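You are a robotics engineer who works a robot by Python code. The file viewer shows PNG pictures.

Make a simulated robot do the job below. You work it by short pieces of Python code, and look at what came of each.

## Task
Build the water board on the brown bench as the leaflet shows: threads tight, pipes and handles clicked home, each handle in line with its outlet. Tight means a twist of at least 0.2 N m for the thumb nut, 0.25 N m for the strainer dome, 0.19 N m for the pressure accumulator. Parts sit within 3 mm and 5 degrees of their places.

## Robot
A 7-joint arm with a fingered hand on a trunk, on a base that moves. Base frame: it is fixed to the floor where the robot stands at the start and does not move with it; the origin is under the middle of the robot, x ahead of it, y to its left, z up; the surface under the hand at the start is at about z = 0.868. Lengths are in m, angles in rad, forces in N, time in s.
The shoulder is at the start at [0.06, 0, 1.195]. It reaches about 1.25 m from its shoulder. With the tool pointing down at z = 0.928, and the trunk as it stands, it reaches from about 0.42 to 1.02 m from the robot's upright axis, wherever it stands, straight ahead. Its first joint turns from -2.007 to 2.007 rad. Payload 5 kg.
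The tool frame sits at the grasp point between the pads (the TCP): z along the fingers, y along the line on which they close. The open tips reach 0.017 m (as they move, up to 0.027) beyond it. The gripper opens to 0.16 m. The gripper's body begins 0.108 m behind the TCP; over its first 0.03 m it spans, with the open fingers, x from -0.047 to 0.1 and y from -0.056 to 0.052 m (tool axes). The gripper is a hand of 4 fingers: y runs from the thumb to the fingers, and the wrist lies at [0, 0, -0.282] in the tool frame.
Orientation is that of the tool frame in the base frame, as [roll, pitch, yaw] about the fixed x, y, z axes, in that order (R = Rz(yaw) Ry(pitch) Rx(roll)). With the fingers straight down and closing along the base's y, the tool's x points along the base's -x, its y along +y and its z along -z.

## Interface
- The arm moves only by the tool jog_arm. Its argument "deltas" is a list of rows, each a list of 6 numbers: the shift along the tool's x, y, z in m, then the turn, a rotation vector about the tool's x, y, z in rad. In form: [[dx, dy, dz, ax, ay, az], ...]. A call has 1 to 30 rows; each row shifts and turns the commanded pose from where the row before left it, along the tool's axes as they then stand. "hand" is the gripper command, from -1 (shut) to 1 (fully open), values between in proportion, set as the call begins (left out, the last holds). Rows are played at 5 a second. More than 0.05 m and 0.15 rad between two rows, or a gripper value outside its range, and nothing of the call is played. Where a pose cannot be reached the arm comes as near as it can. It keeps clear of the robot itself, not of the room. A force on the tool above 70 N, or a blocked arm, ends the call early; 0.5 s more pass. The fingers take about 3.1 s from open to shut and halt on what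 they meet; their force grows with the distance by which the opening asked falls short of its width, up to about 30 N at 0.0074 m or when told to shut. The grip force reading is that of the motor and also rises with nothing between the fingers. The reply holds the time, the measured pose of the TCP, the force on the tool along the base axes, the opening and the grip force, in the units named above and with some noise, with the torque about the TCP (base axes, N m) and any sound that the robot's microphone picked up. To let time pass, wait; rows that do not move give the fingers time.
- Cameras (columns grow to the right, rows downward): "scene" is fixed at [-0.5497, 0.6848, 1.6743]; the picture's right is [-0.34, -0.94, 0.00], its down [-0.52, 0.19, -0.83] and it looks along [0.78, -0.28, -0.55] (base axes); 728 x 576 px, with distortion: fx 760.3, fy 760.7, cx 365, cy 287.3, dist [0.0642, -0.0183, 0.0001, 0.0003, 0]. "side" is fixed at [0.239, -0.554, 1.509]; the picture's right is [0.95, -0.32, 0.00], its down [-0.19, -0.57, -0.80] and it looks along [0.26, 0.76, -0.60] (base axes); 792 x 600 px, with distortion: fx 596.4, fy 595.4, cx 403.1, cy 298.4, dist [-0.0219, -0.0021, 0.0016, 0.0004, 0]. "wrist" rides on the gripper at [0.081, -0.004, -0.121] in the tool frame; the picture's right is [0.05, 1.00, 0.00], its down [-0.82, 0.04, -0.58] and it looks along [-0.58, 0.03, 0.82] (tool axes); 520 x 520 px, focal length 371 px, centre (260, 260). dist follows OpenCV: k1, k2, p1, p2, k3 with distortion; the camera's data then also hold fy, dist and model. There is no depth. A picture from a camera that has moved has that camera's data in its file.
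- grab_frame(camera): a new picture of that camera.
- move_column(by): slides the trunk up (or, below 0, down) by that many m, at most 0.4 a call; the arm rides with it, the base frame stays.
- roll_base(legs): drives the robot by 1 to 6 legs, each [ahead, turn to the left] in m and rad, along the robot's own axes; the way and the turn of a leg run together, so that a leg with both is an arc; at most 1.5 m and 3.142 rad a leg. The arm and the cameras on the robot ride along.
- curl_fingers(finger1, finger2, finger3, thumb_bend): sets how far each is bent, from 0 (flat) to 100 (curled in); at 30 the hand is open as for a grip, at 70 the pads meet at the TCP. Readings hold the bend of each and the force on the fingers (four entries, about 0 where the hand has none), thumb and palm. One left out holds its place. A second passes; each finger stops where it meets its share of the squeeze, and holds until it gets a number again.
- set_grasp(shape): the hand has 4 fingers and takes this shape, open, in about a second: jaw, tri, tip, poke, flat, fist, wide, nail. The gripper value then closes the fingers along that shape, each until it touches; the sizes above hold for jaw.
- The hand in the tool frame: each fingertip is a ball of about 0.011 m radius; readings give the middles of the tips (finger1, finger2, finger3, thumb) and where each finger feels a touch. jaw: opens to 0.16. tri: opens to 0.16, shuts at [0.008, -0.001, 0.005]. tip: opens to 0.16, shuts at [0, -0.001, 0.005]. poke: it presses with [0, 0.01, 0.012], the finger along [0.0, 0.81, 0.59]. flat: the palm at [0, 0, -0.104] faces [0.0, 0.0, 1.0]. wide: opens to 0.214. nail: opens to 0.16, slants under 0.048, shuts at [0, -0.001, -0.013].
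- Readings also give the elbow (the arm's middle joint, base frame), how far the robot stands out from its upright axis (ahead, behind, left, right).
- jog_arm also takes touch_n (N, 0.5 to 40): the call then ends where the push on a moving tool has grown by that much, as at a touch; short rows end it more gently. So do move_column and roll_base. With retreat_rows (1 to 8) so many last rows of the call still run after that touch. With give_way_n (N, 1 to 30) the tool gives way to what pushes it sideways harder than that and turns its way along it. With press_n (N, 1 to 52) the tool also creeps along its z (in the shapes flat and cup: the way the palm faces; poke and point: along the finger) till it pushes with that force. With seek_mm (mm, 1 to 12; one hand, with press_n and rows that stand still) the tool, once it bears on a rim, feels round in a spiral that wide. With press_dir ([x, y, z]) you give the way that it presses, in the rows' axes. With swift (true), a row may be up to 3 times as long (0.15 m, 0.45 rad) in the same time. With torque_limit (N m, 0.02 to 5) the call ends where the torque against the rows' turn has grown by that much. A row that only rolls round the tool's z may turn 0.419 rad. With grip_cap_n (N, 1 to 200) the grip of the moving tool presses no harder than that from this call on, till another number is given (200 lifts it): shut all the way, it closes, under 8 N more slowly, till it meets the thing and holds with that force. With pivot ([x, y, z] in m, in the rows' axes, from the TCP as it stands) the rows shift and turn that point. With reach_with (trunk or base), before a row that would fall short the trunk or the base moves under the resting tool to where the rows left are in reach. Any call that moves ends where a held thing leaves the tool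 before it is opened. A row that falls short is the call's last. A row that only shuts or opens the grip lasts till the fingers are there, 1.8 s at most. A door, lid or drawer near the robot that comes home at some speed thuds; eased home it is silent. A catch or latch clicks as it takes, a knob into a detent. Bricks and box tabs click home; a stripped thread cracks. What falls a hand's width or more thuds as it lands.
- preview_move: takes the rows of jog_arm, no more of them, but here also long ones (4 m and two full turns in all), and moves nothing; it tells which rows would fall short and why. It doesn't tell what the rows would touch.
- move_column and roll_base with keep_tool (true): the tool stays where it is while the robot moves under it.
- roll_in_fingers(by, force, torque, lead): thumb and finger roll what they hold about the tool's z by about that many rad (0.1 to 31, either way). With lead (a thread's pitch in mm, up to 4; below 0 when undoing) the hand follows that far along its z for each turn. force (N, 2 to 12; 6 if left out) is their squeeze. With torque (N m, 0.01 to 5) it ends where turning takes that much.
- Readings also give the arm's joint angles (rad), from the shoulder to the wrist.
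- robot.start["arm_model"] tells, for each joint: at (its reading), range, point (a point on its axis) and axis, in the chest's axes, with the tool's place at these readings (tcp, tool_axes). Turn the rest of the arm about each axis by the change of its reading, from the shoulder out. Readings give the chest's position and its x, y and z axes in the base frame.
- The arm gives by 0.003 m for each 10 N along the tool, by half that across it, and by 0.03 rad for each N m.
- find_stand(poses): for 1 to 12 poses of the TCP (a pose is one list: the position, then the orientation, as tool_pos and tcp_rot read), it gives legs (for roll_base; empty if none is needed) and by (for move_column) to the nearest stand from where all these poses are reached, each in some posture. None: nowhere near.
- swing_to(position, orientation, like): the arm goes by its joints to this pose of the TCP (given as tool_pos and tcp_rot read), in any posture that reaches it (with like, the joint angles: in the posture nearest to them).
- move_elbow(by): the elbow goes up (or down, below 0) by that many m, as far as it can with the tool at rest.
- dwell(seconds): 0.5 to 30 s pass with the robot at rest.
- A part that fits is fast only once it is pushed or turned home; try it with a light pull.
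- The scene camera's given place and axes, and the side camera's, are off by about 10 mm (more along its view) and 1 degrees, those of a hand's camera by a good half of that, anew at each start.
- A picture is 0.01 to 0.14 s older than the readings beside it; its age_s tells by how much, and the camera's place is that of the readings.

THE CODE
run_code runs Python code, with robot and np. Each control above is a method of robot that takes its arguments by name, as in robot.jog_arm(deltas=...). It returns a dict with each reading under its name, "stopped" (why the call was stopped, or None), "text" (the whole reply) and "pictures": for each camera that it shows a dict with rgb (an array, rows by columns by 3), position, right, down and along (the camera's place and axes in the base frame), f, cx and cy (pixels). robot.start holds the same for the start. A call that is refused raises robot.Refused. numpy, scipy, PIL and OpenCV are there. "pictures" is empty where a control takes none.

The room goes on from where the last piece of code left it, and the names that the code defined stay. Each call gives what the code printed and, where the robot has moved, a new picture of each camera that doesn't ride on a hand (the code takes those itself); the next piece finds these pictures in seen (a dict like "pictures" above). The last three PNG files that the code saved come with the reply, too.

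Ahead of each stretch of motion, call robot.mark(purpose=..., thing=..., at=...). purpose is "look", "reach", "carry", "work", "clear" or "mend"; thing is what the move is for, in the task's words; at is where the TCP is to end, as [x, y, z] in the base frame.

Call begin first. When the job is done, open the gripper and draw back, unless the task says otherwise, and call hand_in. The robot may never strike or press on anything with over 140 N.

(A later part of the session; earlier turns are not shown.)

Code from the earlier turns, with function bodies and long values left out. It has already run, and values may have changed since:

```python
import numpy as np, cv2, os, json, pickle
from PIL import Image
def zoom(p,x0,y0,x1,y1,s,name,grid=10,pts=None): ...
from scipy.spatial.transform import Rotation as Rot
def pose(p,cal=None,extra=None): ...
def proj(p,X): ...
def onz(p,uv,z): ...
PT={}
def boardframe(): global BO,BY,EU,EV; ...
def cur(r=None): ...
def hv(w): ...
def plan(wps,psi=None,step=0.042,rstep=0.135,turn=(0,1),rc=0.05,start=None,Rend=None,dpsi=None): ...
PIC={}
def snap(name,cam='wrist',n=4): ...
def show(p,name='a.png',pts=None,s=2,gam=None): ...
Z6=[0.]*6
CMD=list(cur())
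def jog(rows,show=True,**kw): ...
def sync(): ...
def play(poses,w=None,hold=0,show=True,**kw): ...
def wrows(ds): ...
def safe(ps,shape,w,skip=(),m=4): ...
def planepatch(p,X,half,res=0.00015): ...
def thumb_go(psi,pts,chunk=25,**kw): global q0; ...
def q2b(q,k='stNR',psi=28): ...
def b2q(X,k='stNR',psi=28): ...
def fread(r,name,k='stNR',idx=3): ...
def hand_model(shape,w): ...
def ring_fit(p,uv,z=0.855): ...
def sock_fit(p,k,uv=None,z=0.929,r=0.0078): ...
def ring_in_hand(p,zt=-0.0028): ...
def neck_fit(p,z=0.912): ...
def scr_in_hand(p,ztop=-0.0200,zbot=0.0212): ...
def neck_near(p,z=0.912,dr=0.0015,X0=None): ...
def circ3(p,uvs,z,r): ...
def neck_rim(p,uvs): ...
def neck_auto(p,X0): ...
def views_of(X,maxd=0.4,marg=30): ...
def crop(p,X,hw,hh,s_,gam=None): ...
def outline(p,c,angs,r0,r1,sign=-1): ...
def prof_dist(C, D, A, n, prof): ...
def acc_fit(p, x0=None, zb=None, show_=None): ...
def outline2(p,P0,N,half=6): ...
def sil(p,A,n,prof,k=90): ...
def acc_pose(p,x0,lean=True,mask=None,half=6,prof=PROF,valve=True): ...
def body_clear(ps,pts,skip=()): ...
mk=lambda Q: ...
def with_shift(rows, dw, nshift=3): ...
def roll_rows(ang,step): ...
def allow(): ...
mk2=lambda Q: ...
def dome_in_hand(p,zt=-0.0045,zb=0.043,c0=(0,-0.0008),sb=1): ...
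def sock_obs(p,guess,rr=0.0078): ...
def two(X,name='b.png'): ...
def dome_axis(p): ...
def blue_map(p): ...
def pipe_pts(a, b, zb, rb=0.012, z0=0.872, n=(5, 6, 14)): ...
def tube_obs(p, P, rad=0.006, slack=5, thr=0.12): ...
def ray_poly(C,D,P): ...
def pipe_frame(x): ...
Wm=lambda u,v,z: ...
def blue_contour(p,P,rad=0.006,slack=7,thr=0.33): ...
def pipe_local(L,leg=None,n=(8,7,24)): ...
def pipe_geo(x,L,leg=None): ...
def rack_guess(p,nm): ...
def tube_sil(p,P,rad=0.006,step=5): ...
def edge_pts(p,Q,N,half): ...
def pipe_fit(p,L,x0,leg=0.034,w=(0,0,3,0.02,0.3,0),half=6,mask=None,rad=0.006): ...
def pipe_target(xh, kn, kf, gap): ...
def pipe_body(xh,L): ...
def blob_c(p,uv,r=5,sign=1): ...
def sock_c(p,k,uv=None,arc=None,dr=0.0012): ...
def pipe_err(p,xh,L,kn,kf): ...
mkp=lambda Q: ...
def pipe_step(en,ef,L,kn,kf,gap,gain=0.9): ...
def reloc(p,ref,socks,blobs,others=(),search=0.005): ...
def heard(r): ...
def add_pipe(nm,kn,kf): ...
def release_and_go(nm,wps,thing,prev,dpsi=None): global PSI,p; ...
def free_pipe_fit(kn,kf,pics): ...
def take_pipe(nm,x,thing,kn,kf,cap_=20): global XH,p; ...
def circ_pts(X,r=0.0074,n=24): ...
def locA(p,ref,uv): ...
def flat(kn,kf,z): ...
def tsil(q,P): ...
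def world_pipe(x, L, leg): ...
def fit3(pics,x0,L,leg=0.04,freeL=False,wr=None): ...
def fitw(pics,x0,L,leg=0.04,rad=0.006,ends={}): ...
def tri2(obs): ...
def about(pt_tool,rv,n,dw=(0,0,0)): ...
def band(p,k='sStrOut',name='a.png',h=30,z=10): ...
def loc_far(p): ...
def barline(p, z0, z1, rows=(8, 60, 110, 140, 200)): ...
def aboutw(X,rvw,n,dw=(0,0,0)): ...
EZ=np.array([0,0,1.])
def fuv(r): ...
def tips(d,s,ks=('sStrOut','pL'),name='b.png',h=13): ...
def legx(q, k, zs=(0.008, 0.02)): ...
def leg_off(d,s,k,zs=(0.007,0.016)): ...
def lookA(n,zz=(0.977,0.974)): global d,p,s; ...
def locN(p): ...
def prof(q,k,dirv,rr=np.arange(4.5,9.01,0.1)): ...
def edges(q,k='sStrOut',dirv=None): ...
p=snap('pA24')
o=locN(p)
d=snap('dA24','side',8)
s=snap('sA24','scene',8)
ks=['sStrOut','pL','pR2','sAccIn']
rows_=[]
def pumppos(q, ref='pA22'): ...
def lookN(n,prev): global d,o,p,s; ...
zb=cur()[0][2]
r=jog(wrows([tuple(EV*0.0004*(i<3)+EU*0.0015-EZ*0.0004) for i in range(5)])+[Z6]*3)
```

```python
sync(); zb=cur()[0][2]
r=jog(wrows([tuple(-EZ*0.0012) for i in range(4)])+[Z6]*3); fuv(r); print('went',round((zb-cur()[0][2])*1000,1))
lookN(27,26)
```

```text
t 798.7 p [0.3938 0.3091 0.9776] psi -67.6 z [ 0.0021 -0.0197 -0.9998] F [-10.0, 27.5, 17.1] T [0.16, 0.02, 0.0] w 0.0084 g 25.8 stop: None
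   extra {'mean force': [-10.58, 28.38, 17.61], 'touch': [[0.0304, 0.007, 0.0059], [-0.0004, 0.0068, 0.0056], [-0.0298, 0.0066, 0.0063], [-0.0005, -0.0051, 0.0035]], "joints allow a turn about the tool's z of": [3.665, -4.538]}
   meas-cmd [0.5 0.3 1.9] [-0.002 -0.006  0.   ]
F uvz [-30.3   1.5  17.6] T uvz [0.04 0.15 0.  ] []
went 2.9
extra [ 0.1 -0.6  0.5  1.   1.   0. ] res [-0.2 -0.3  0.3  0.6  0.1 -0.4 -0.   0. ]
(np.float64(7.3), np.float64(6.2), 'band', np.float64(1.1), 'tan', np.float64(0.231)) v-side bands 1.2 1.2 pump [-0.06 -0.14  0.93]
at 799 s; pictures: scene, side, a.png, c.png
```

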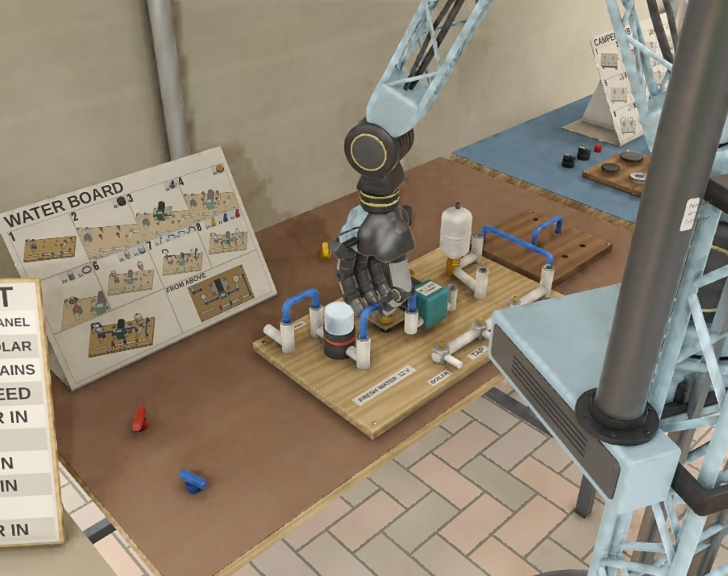

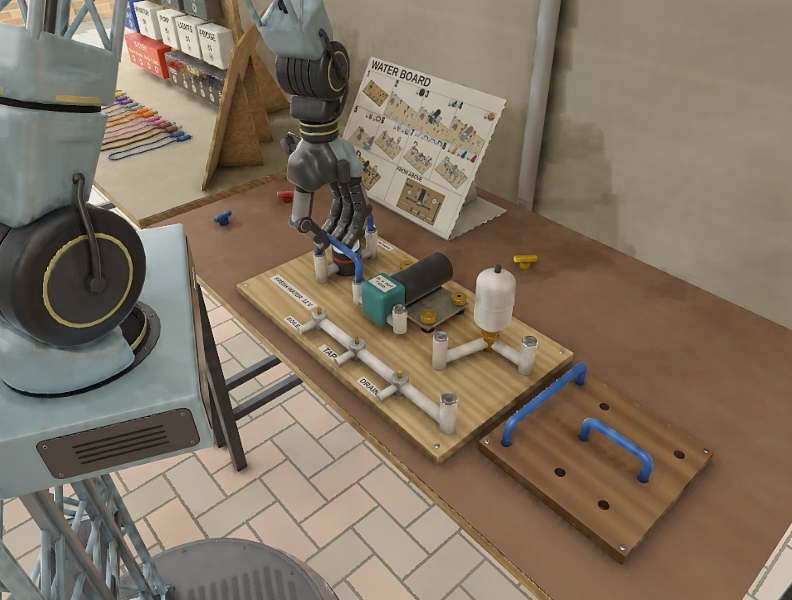

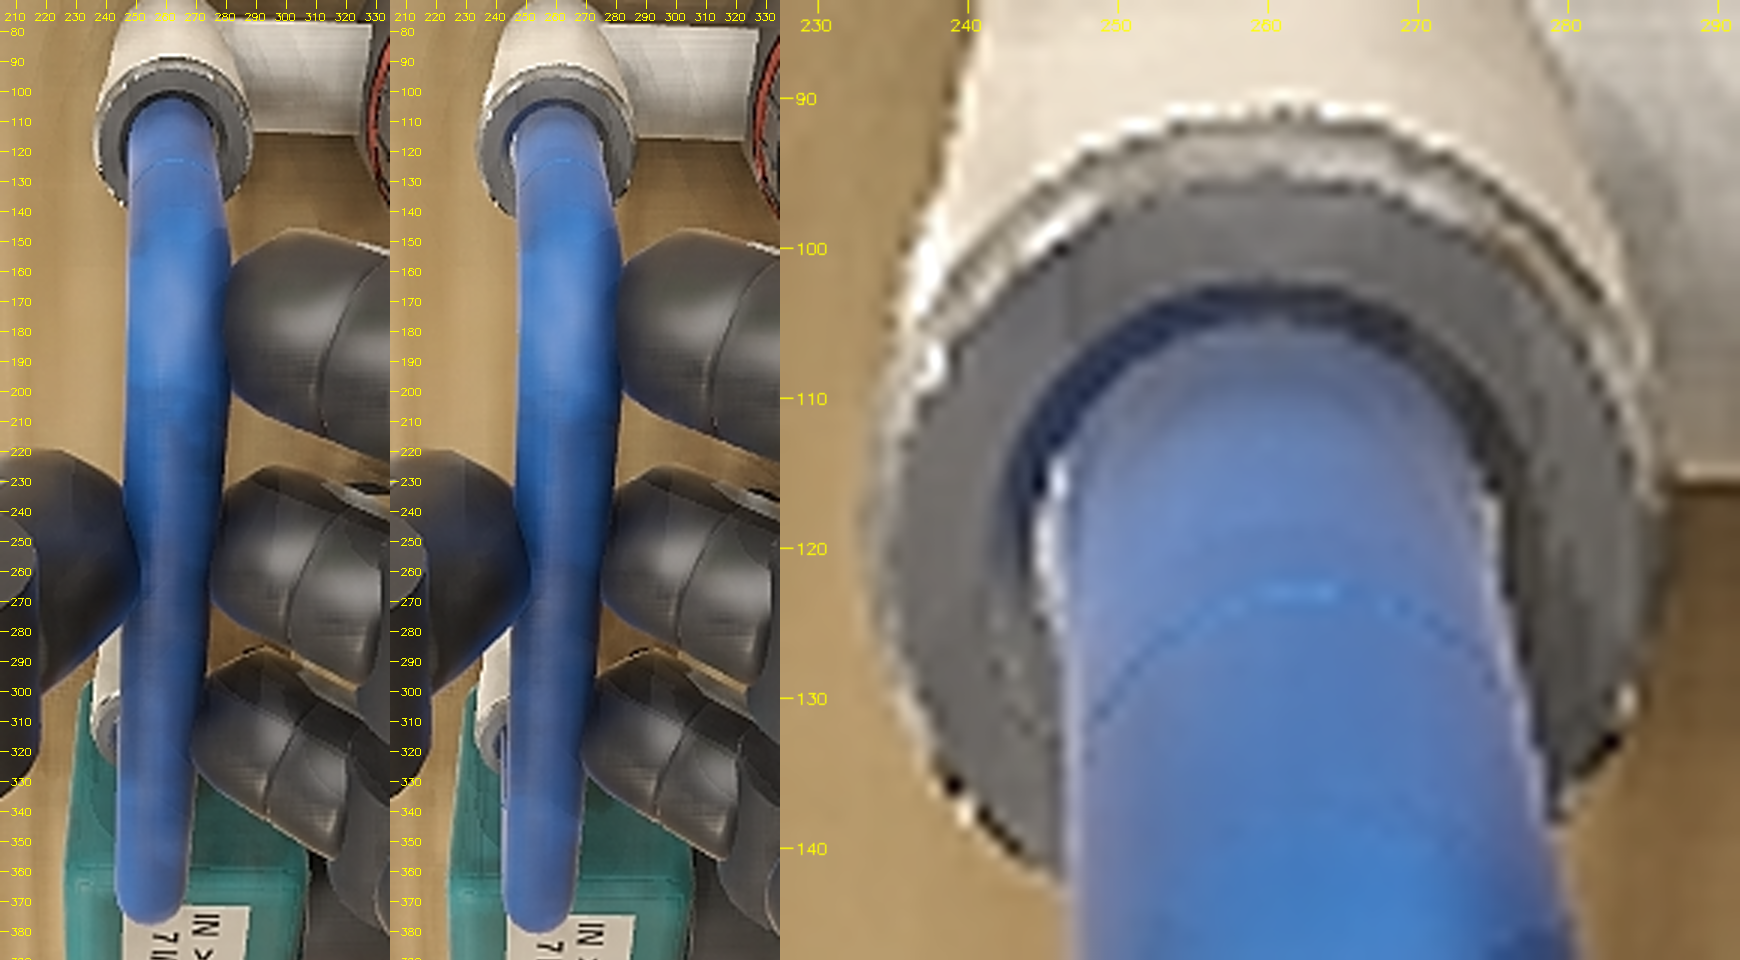

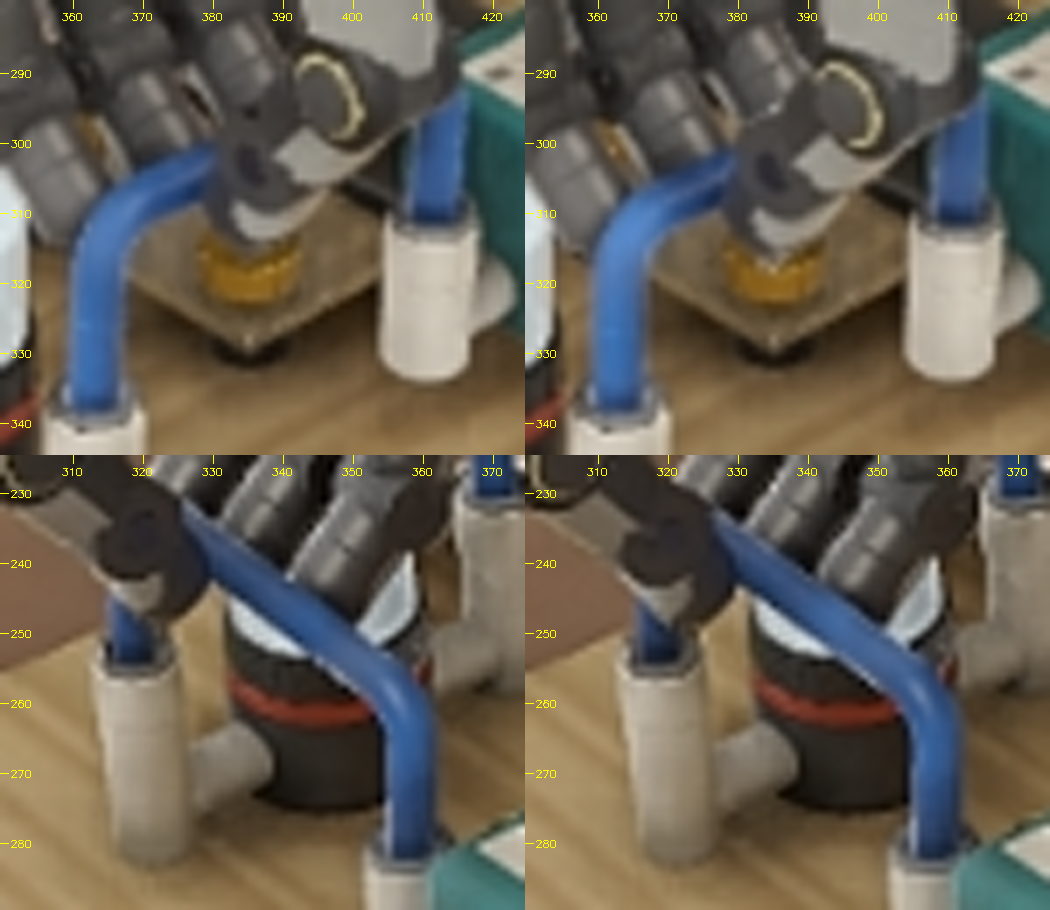

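```python
robot.mark(purpose='work',thing='blue pipe (strainer to pump)',at=[0.394,0.310,0.970])
sync(); zb=cur()[0][2]
r=jog(wrows([tuple(-EZ*0.0014-EU*0.0006)]*2+[tuple(-EZ*0.001-EU*0.0016-EV*0.0002)]*2)+[Z6]*3); fuv(r); print('went',round((zb-cur()[0][2])*1000,1))
lookN(28,27)
```

```text
t 800.2 p [0.3912 0.3098 0.9714] psi -67.5 z [ 0.0026 -0.026  -0.9997] F [-7.7, 20.2, 11.9] T [-0.01, -0.08, 0.06] w 0.0084 g 26.2 stop: None
   extra {'mean force': [-8.38, 21.04, 12.2], 'touch': [[0.0294, 0.007, 0.0066], [0.0002, 0.0069, 0.0046], [-0.0299, 0.0068, 0.0039], [0.0, -0.0051, 0.0041]], "joints allow a turn about the tool's z of": [3.665, -4.538]}
   meas-cmd [-0.5 -3.2 -1.4] [ 0.002 -0.006 -0.002]
F uvz [-22.6   0.6  12.2] T uvz [ 0.07 -0.04  0.06] []
went 6.2
extra [-2.1 -0.2  1.3  2.   1.4 -1.9] res [ 0.4  0.1  0.5  0.  -0.4 -0.5 -0.3  0.1]
(np.float64(6.9), np.float64(6.0), 'band', np.float64(0.9), 'tan', np.float64(0.255)) v-side bands 1.1 1.2 pump [ 0.61 -0.1   0.92]
at 800 s; pictures: scene, side, a.png, c.png
```

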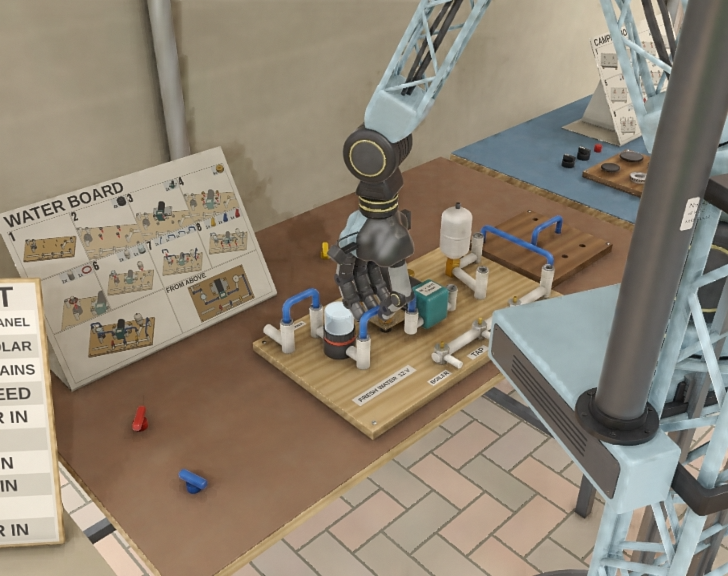

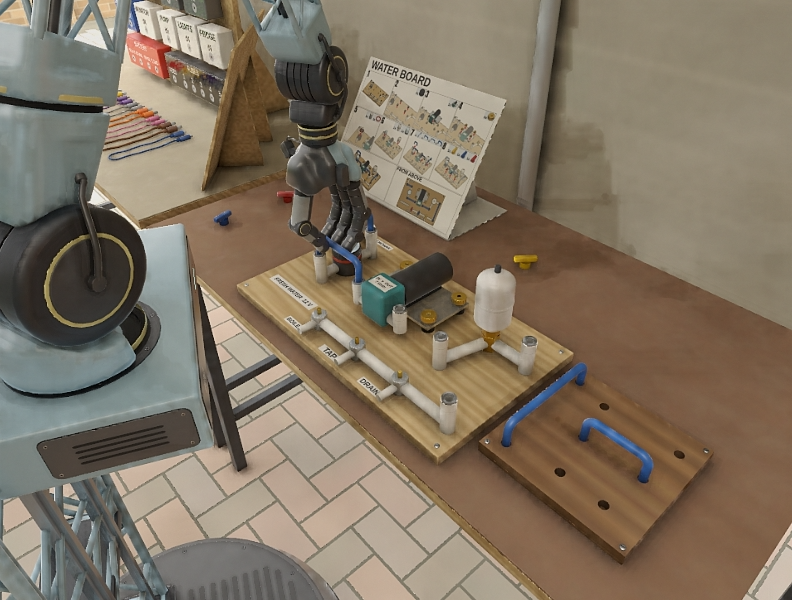

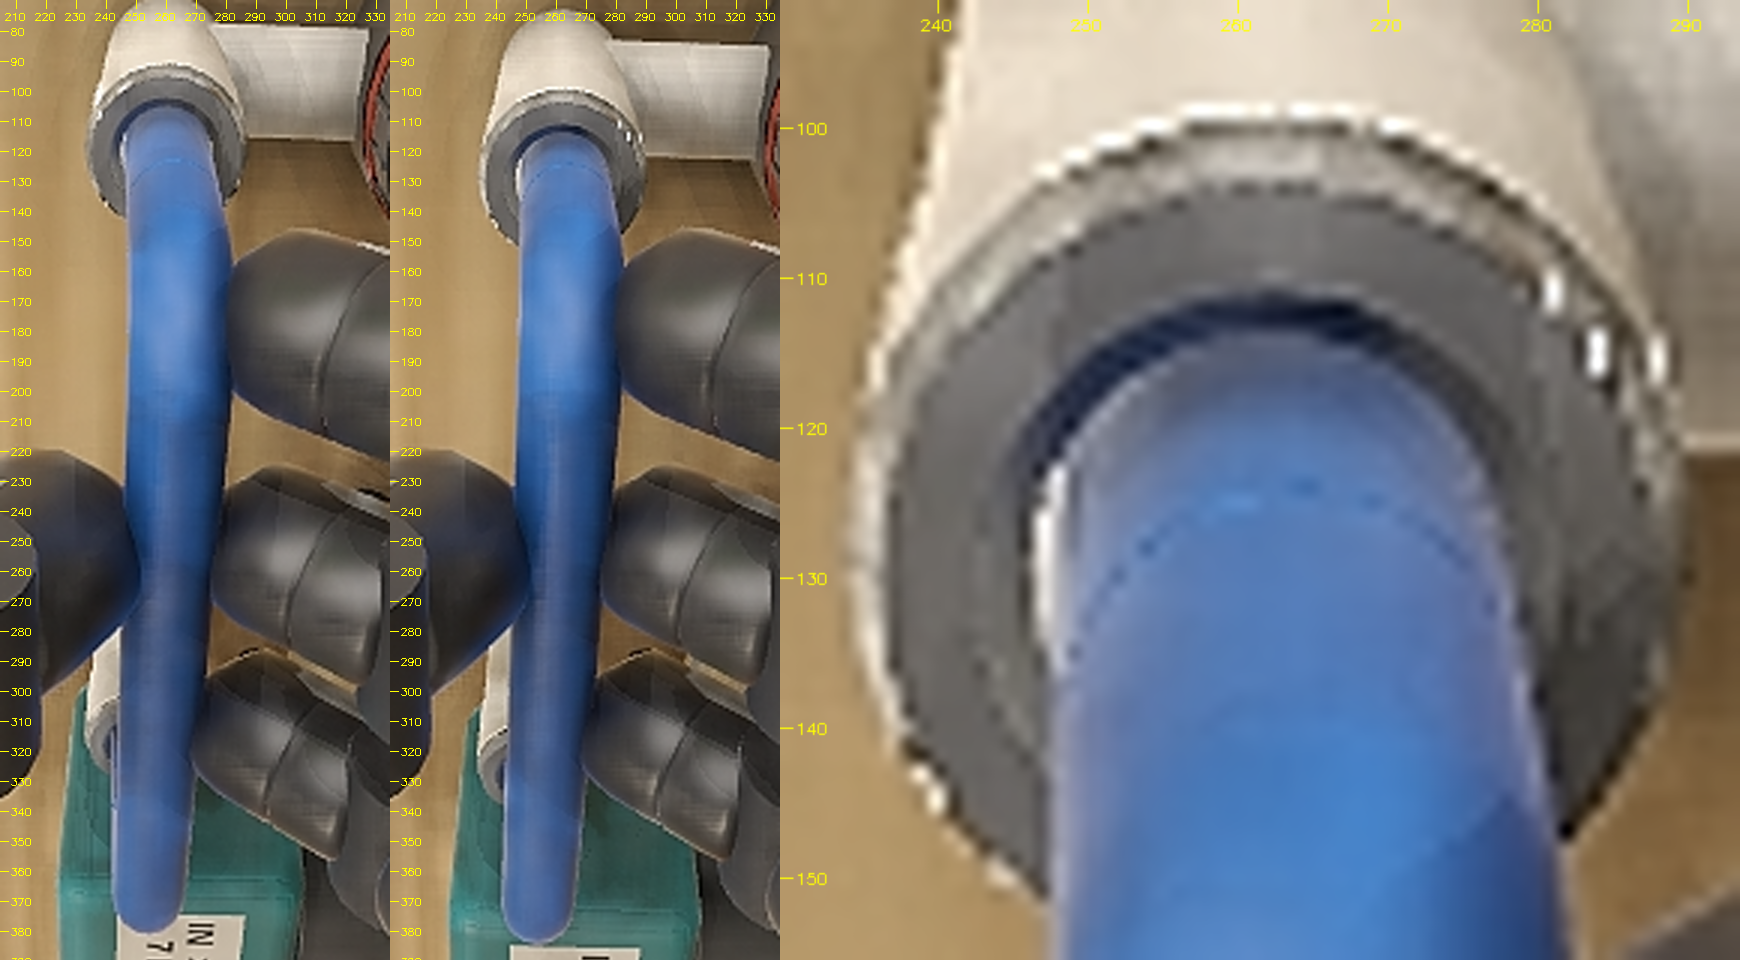

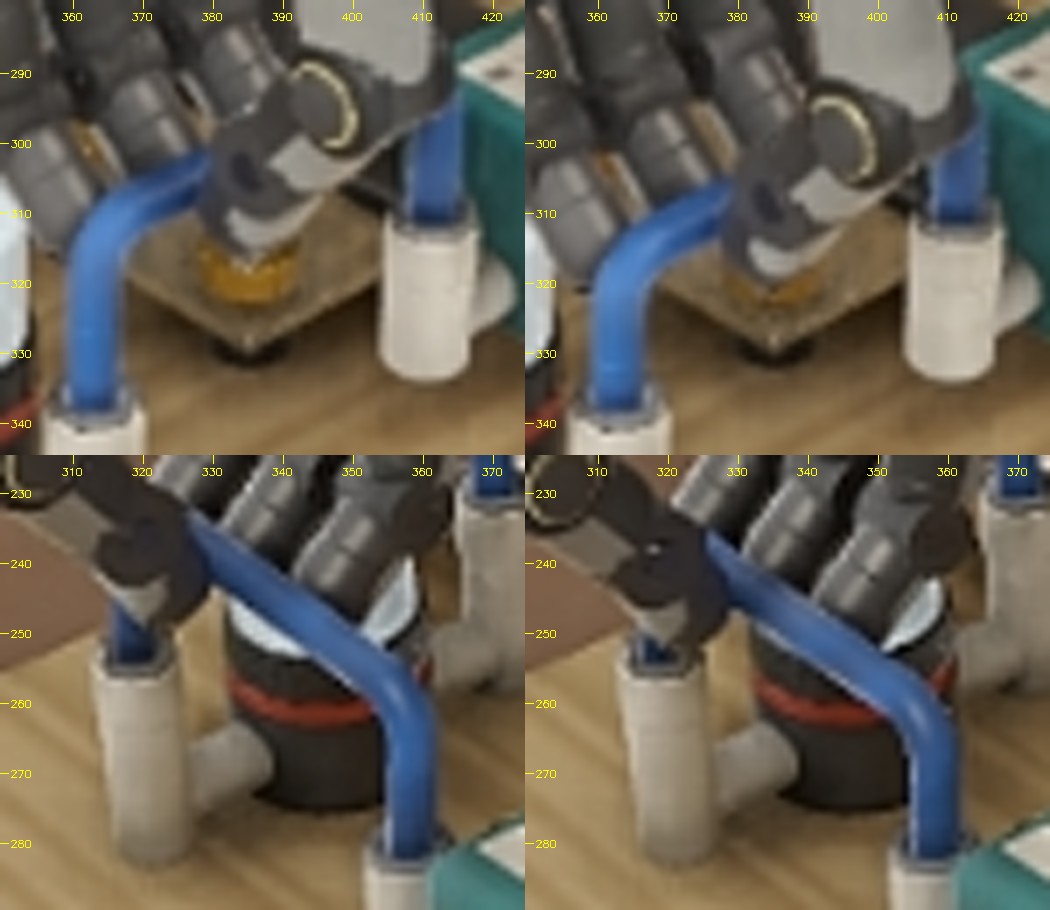

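```python
sync(); zb=cur()[0][2]
r=jog(wrows([tuple(-EU*0.0026)]*4)+[Z6]*2); fuv(r); print('went',round((zb-cur()[0][2])*1000,1),r['text'].count('heard'))
if abs(np.array(r['mean force'])@EU)<7 and 'heard' not in r['text']:
    fu=np.array(r['mean force'])@EU; sync()
    r=jog(wrows([tuple(-EZ*0.0025+EU*fu*0.0002*(i<2)) for i in range(8)]),touch_n=22); print('went',round((zb-cur()[0][2])*1000,1),heard(r),[l for l in r['text'].split('\n') if 'heard' in l])
lookN(29,28)
```

```text
t 801.5 p [0.3911 0.3132 0.9689] psi -67.7 z [ 0.002  -0.0327 -0.9995] F [0.7, -1.5, 8.2] T [-0.13, -0.14, 0.05] w 0.0084 g 26.0 stop: None
   extra {'mean force': [0.21, -0.62, 8.91], 'touch': [[0.0311, 0.0074, 0.007], [0.0003, 0.0073, 0.0048], [-0.0299, 0.007, 0.0047], [-0.0001, -0.0051, 0.0044]], "joints allow a turn about the tool's z of": [3.665, -4.538], 'heard': 'snap'}
   meas-cmd [ 4.  -6.2 -2.5] [ 0.0031 -0.006   0.0031]
F uvz [ 0.7 -0.1  8.9] T uvz [ 0.08 -0.17  0.05] ['heard: snap']
went 2.5 1
extra [-1.1 -0.   0.1 -0.3  0.6 -1.3] res [ 0.5 -0.1 -0.1  0.3 -0.1 -0.1 -0.2 -0. ]
(np.float64(7.8), np.float64(6.9), 'band', np.float64(0.9), 'tan', np.float64(0.283)) v-side bands 0.5 1.2 pump [-0.85 -0.45  0.93]
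at 802 s; pictures: scene, side, a.png, c.png
```

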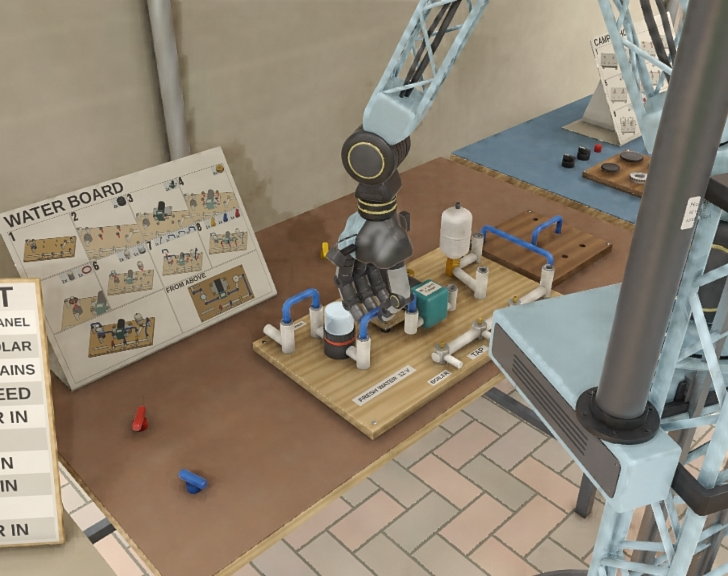

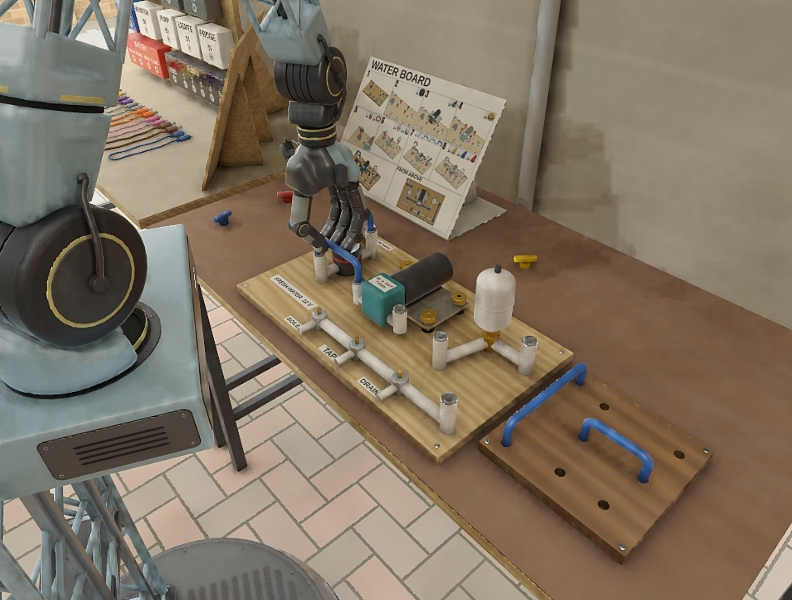

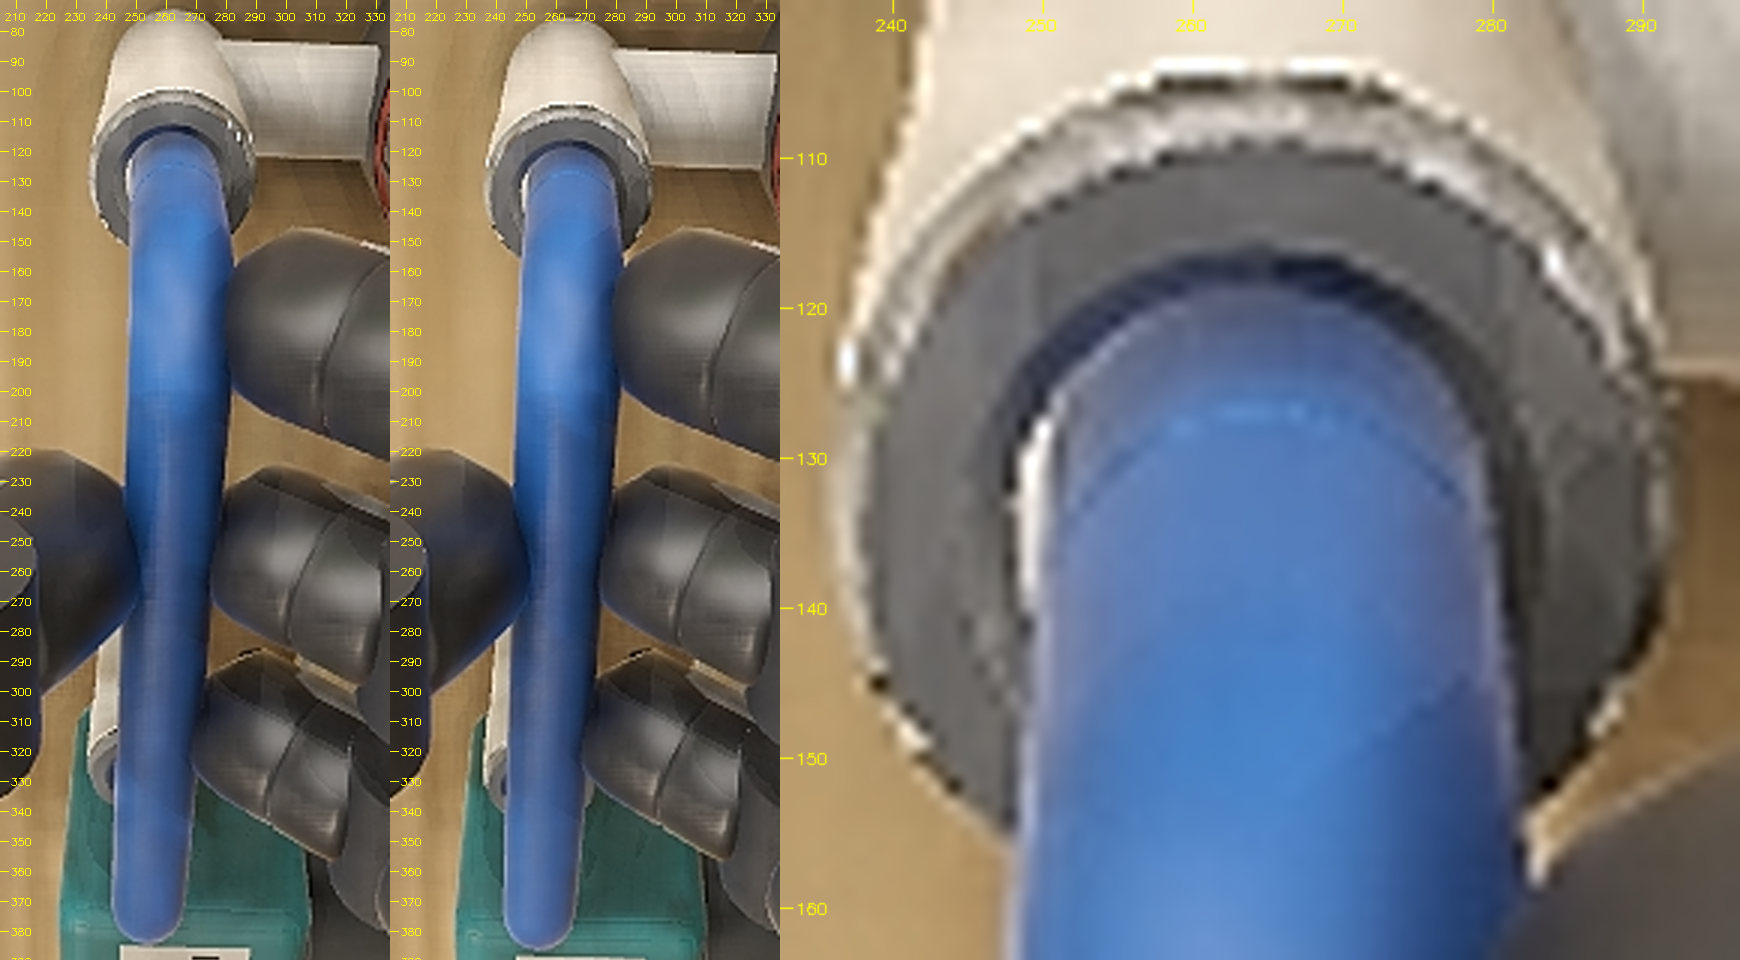

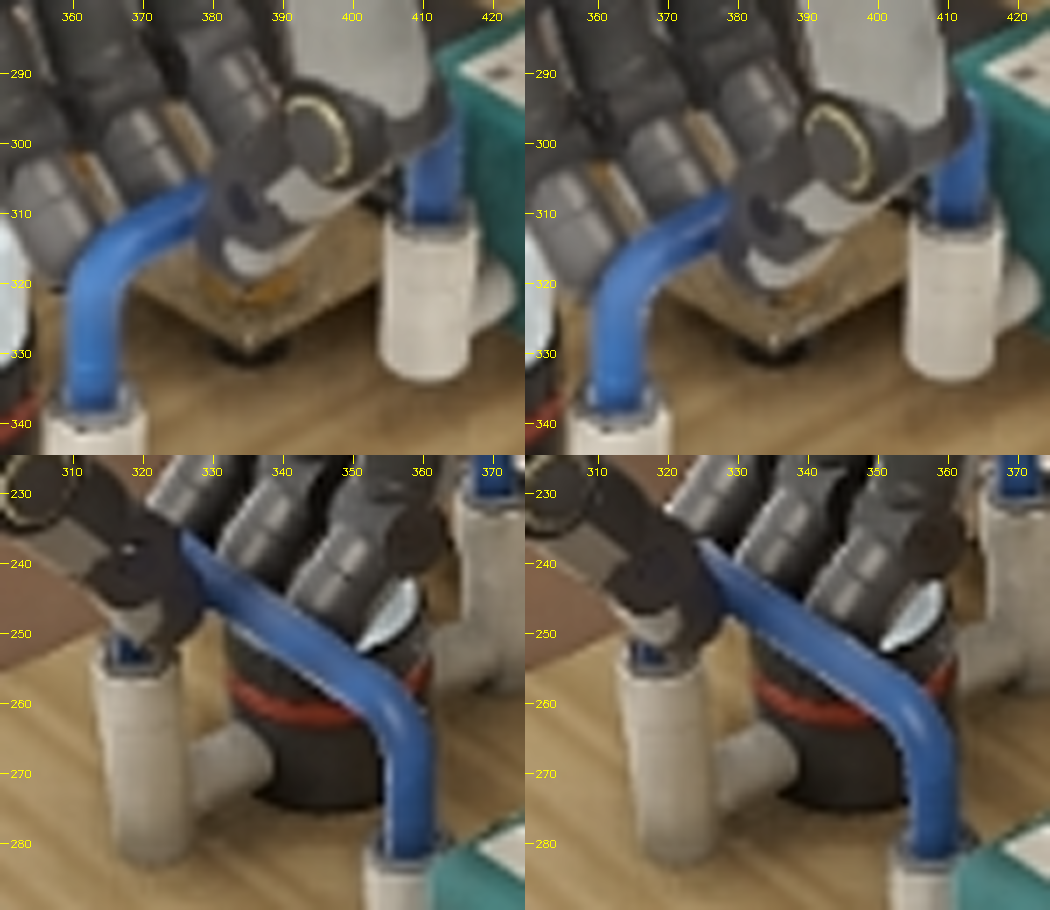

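```python
d=snap('dA29','side',10); s=snap('sA29','scene',10)
free_pipe_fit('sStrOut','pL',[d,s]); free_pipe_fit('sTank','sStrIn',[d,s])
sync(); zb=cur()[0][2]
r=jog(wrows([(0,0,0.002)]*3)+[Z6]*3); fuv(r); print('rise',round((cur()[0][2]-zb)*1000,1))
d=snap('dA30','side',10); s=snap('sA30','scene',10); free_pipe_fit('sStrOut','pL',[d,s])
P=flat('sStrOut','pL',0.9645); u=proj(d,P.mean(0)); u2=proj(s,P.mean(0))
A_=zoom(d,u[0]-35,u[1]-32,u[0]+35,u[1]+30,10,None,pts=tsil(d,P)); B_=zoom(s,u2[0]-35,u2[1]-32,u2[0]+35,u2[1]+30,10,None,pts=tsil(s,P)); h=min(len(A_),len(B_))
Image.fromarray(np.hstack([A_[:h],B_[:h]])).save('b.png')
```

```text
sStrOut pL xy off [-0.2  0.2 -0.2 -0.3] bar z [0.9645 0.9668] [38, 26]
sTank sStrIn xy off [-0.1  0.6 -0.5  1. ] bar z [0.964  0.9649] [10, 64]
t 802.8 p [0.3911 0.3124 0.9708] psi -67.7 z [ 0.0039 -0.0373 -0.9993] F [1.9, 0.2, 0.8] T [-0.07, -0.11, 0.03] w 0.0079 g 25.4 stop: None
   extra {'mean force': [2.01, -0.97, -0.1], 'touch': [[0.0303, 0.0062, 0.0071], [0.0003, 0.0074, 0.0055], [-0.0301, 0.007, 0.0064], [-0.0007, -0.0056, 0.0039]], "joints allow a turn about the tool's z of": [3.491, -4.538], 'heard': 'pop'}
   meas-cmd [ 0.  -0.8 -4.1] [ 0.     -0.005   0.0011]
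F uvz [ 1.7  1.5 -0.1] T uvz [ 0.07 -0.11  0.03] ['heard: pop']
rise 1.9
sStrOut pL xy off [-0.   0.3 -1.6 -3.5] bar z [0.9666 0.9703] [42, 30]
at 803 s; pictures: scene, side, b.png
```

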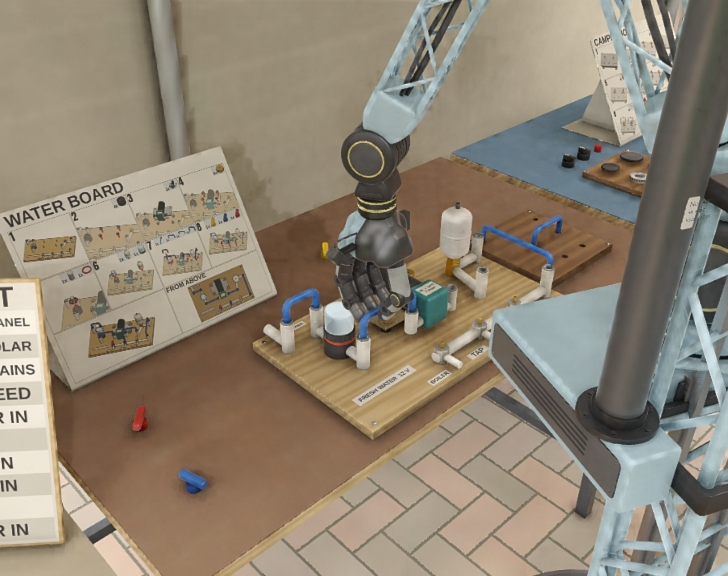

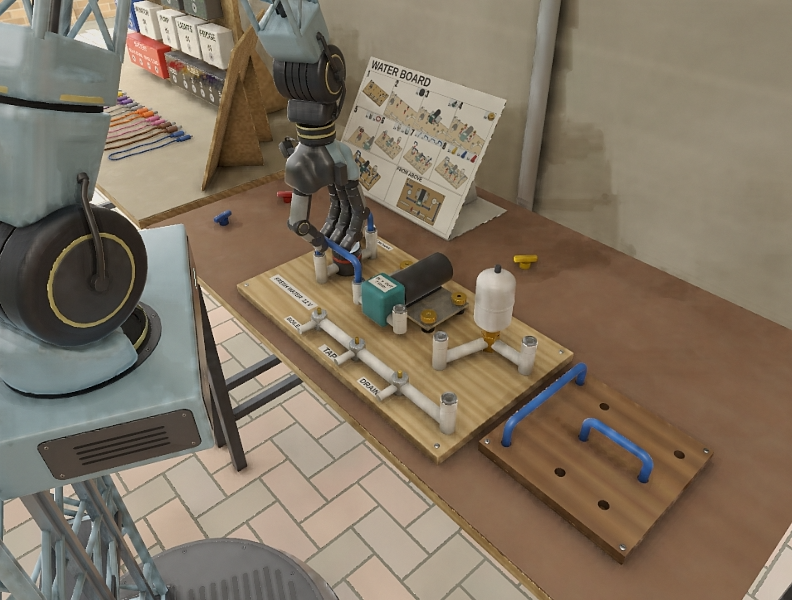

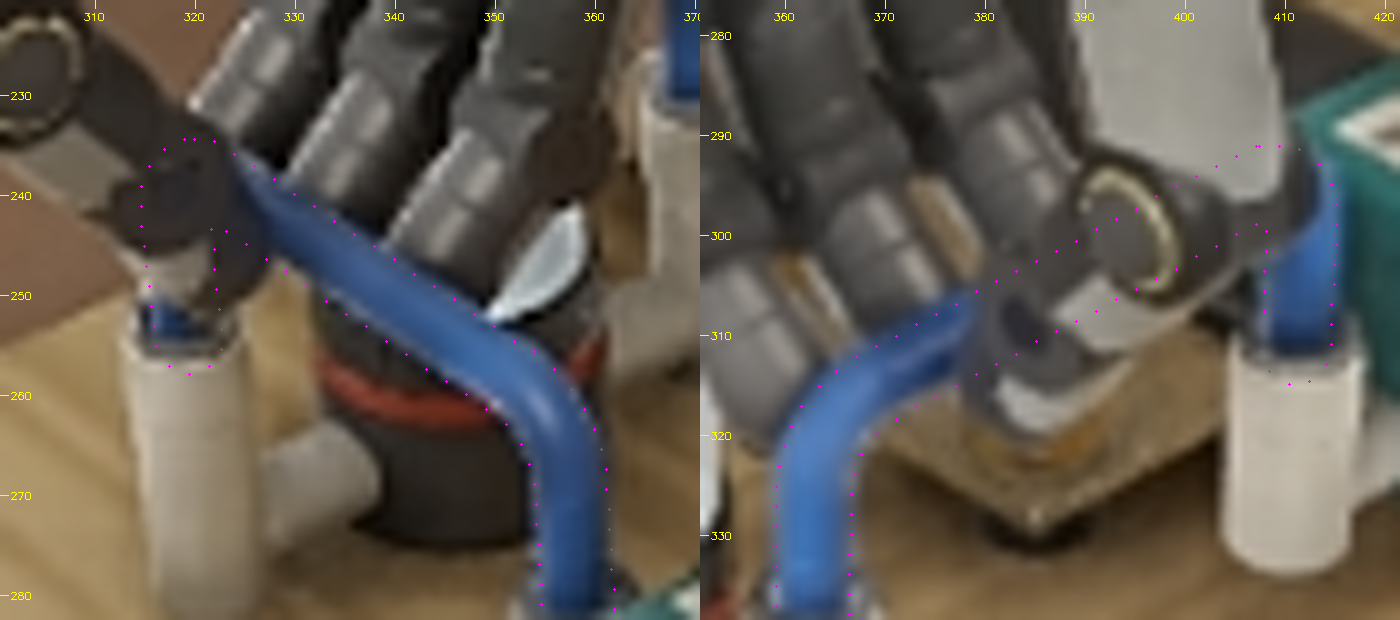

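```python
tgt=Wm(-109.5,-25.6,0.9745); Rend=[0.008,0.0,0]
robot.mark(purpose='mend',thing='blue pipe (strainer to pump)',at=[float(v) for v in tgt]); sync()
r=jog([Z6]*3,hand=hv(0.026)); print(heard(r)); sync()
ps=plan([tgt],-67.5,start=tuple(CMD),Rend=Rend,step=0.012,rstep=0.05)
safe(ps,'jaw',0.026,m=3); r=play(ps,hold=2); print(heard(r))
p=snap('pA31'); d=snap('dA31','side',10); s=snap('sA31','scene',10); free_pipe_fit('sStrOut','pL',[d,s])
A_=zoom(d,u[0]-35,u[1]-32,u[0]+35,u[1]+30,10,None,pts=tsil(d,P)); B_=zoom(s,u2[0]-35,u2[1]-32,u2[0]+35,u2[1]+30,10,None,pts=tsil(s,P)); h=min(len(A_),len(B_))
Image.fromarray(np.hstack([A_[:h],B_[:h]])).save('b.png'); zoom(p,200,10,330,370,3,'a.png')
```

```text
t 804.6 p [0.391  0.313  0.9706] psi -67.7 z [ 0.0005 -0.0344 -0.9994] F [0.2, 0.2, 0.5] T [0.04, 0.0, 0.0] w 0.026 g 0.0 stop: None
   extra {'mean force': [0.42, -0.07, -0.1], "joints allow a turn about the tool's z of": [3.491, -4.538]}
   meas-cmd [-0.1  0.6 -0.2] [ 0.002  0.004 -0.001]
[]
clearance (5.2, 'dome')
t 806.0 p [0.4    0.2886 0.9758] psi -67.8 z [-0.0059 -0.0057 -1.    ] F [0.1, 0.2, 0.8] T [0.0, -0.03, -0.01] w 0.026 g 0.0 stop: None
   extra {'mean force': [0.63, 0.41, 0.21], "joints allow a turn about the tool's z of": [3.665, -4.363]}
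   meas-cmd [-1.6 -1.9  1.3] [-0.0004 -0.003   0.0045]
   err mm [-1.6 -1.9  1.3] rows 4
[]
sStrOut pL xy off [-0.2  0.2 -0.9 -0.1] bar z [0.9648 0.966 ] [38, 36]
at 806 s; pictures: scene, side, b.png, a.png
```

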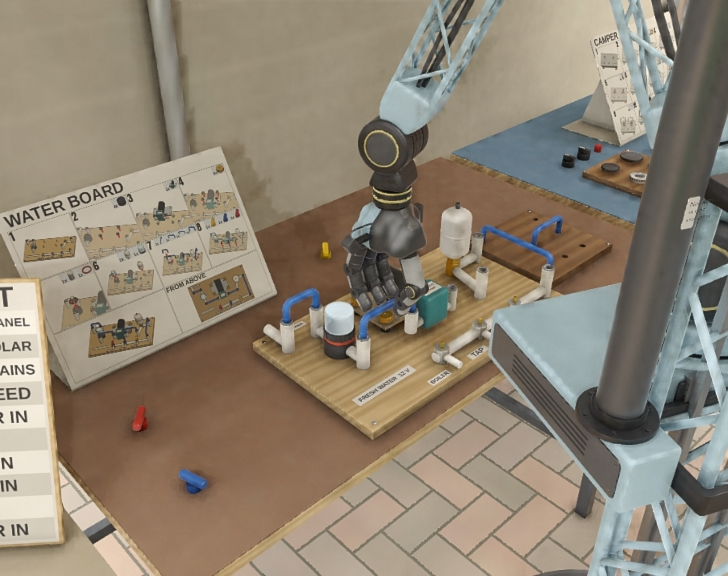

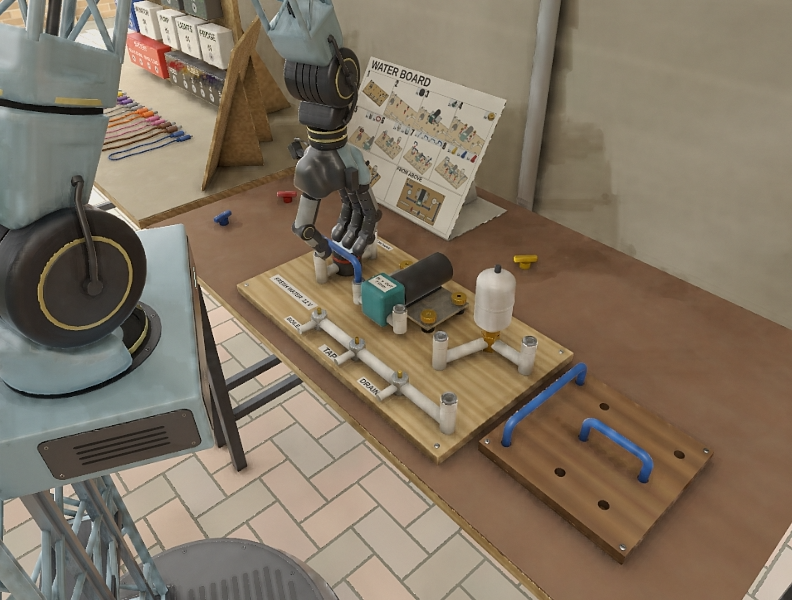

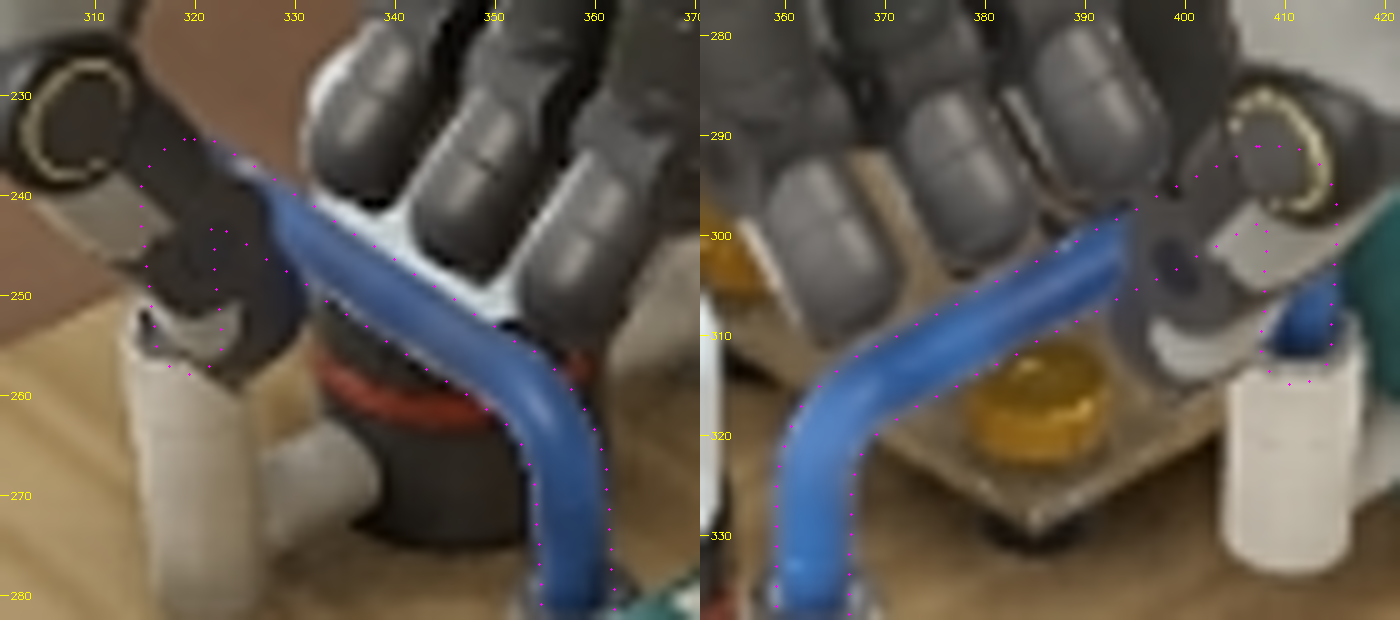

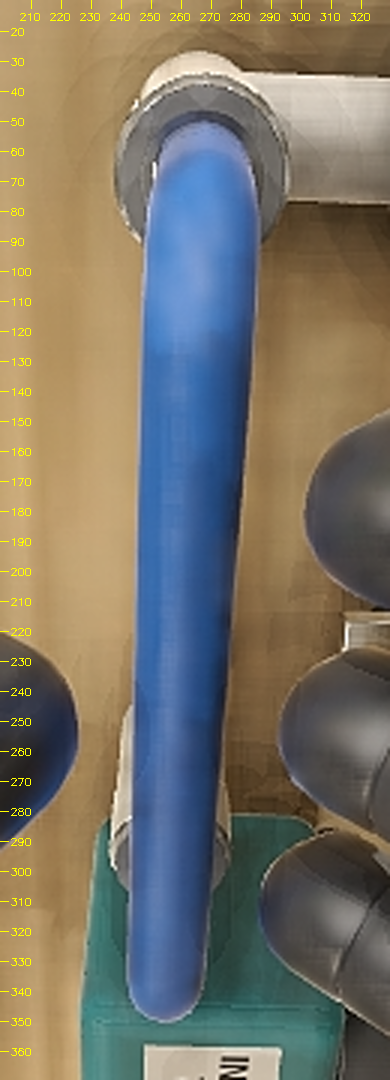

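```python
sync()
r=jog(wrows([(0,0,-0.0025),(0,0,-0.0017)])+[Z6]*4,hand=-1,grip_cap_n=24); print(r['fingertips'],r['finger forces']); fuv(r)
sync(); zb=cur()[0][2]
r=jog(wrows([(0,0,0.0025)]*3)+[Z6]*2); fuv(r); print('rise',round((cur()[0][2]-zb)*1000,1))
d=snap('dA32','side',6); s=snap('sA32','scene',6); free_pipe_fit('sStrOut','pL',[d,s]); p=snap('pA32')
robot.mark(purpose='work',thing='blue pipe (strainer to pump)',at=[float(v) for v in np.r_[cur()[0][:2],zb]])
r=jog(wrows([(0,0,-0.003)]*7),touch_n=22); print('z',round((cur()[0][2]-zb)*1000,1),[l for l in r['text'].split('\n') if 'heard' in l])
d=snap('dA33','side',6); s=snap('sA33','scene',6); free_pipe_fit('sStrOut','pL',[d,s]); p=snap('pA33')
Image.fromarray(np.hstack([zoom(PIC['pA32'],200,10,330,370,3,None),zoom(p,200,10,330,370,3,None)])).save('a.png')
```

```text
t 807.5 p [0.4004 0.2897 0.9713] psi -67.5 z [-0.0068 -0.0061 -1.    ] F [0.6, 0.8, -0.4] T [0.01, -0.01, 0.0] w 0.0097 g 24.0 stop: None
   extra {'mean force': [0.36, 0.13, 0.22], 'touch': [[0.0298, 0.004, 0.0045], [0.0002, 0.005, 0.0054], [-0.0308, 0.0052, 0.0058], [-0.0003, -0.0071, 0.003]], "joints allow a turn about the tool's z of": [3.84, -4.363]}
   meas-cmd [ 0.4  1.1 -0.3] [ 0.001 -0.    -0.004]
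[[0.03, 0.0129, 0.0049], [-0.0001, 0.0133, 0.0062], [-0.0299, 0.0127, 0.0063], [0.0004, -0.0166, 0.0026]] [6.3, 7.3, 6.8, 0.0, 20.0, 0.1]
F uvz [0.  0.4 0.2] T uvz [0.01 0.01 0.  ] []
t 808.7 p [0.4003 0.2895 0.9776] psi -67.7 z [-0.0031 -0.0045 -1.    ] F [1.4, -0.6, -1.6] T [-0.07, -0.02, 0.01] w 0.0098 g 23.6 stop: None
   extra {'mean force': [0.28, -0.75, -0.65], 'touch': [[0.0298, 0.0051, 0.0047], [-0.0002, 0.0049, 0.0054], [-0.0306, 0.0047, 0.0053], [-0.0001, -0.0064, 0.0043]], "joints allow a turn about the tool's z of": [3.665, -4.363]}
   meas-cmd [-0.1 -0.2 -1.2] [-0.004  0.     0.003]
F uvz [ 0.8 -0.  -0.6] T uvz [-0.01 -0.07  0.01] []
rise 6.3
sStrOut pL xy off [-0.1 -0.2 -1.  -0.1] bar z [0.9727 0.9745] [36, 32]
t 810.8 p [0.4011 0.29   0.9665] psi -67.6 z [-0.0044 -0.004  -1.    ] F [-0.4, -1.5, 3.1] T [-0.01, -0.02, 0.03] w 0.0112 g 23.8 stop: stopped in row 7: the force on the tool changed by as much as was asked; the commanded pose now lies on the row's line, as far along as the tool got
   extra {'touch': [[0.0301, 0.005, 0.0041], [0.0, 0.0056, 0.0041], [-0.0307, 0.0052, 0.0033], [0.0006, -0.0074, 0.0033]], "joints allow a turn about the tool's z of": [3.84, -4.363], 'heard': 'snap', 'stopped in row 7': "the force on the tool changed by as much as was asked; the commanded pose now lies on the row's line, as far along as the tool got"}
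   meas-cmd [0.7 0.3 9. ] [-0.002   0.001   0.0012]
z -4.8 ['heard: snap']
sStrOut pL xy off [-0.1  0.2 -0.1 -0.2] bar z [0.9647 0.9648] [32, 32]
at 811 s; pictures: scene, side, a.png
```

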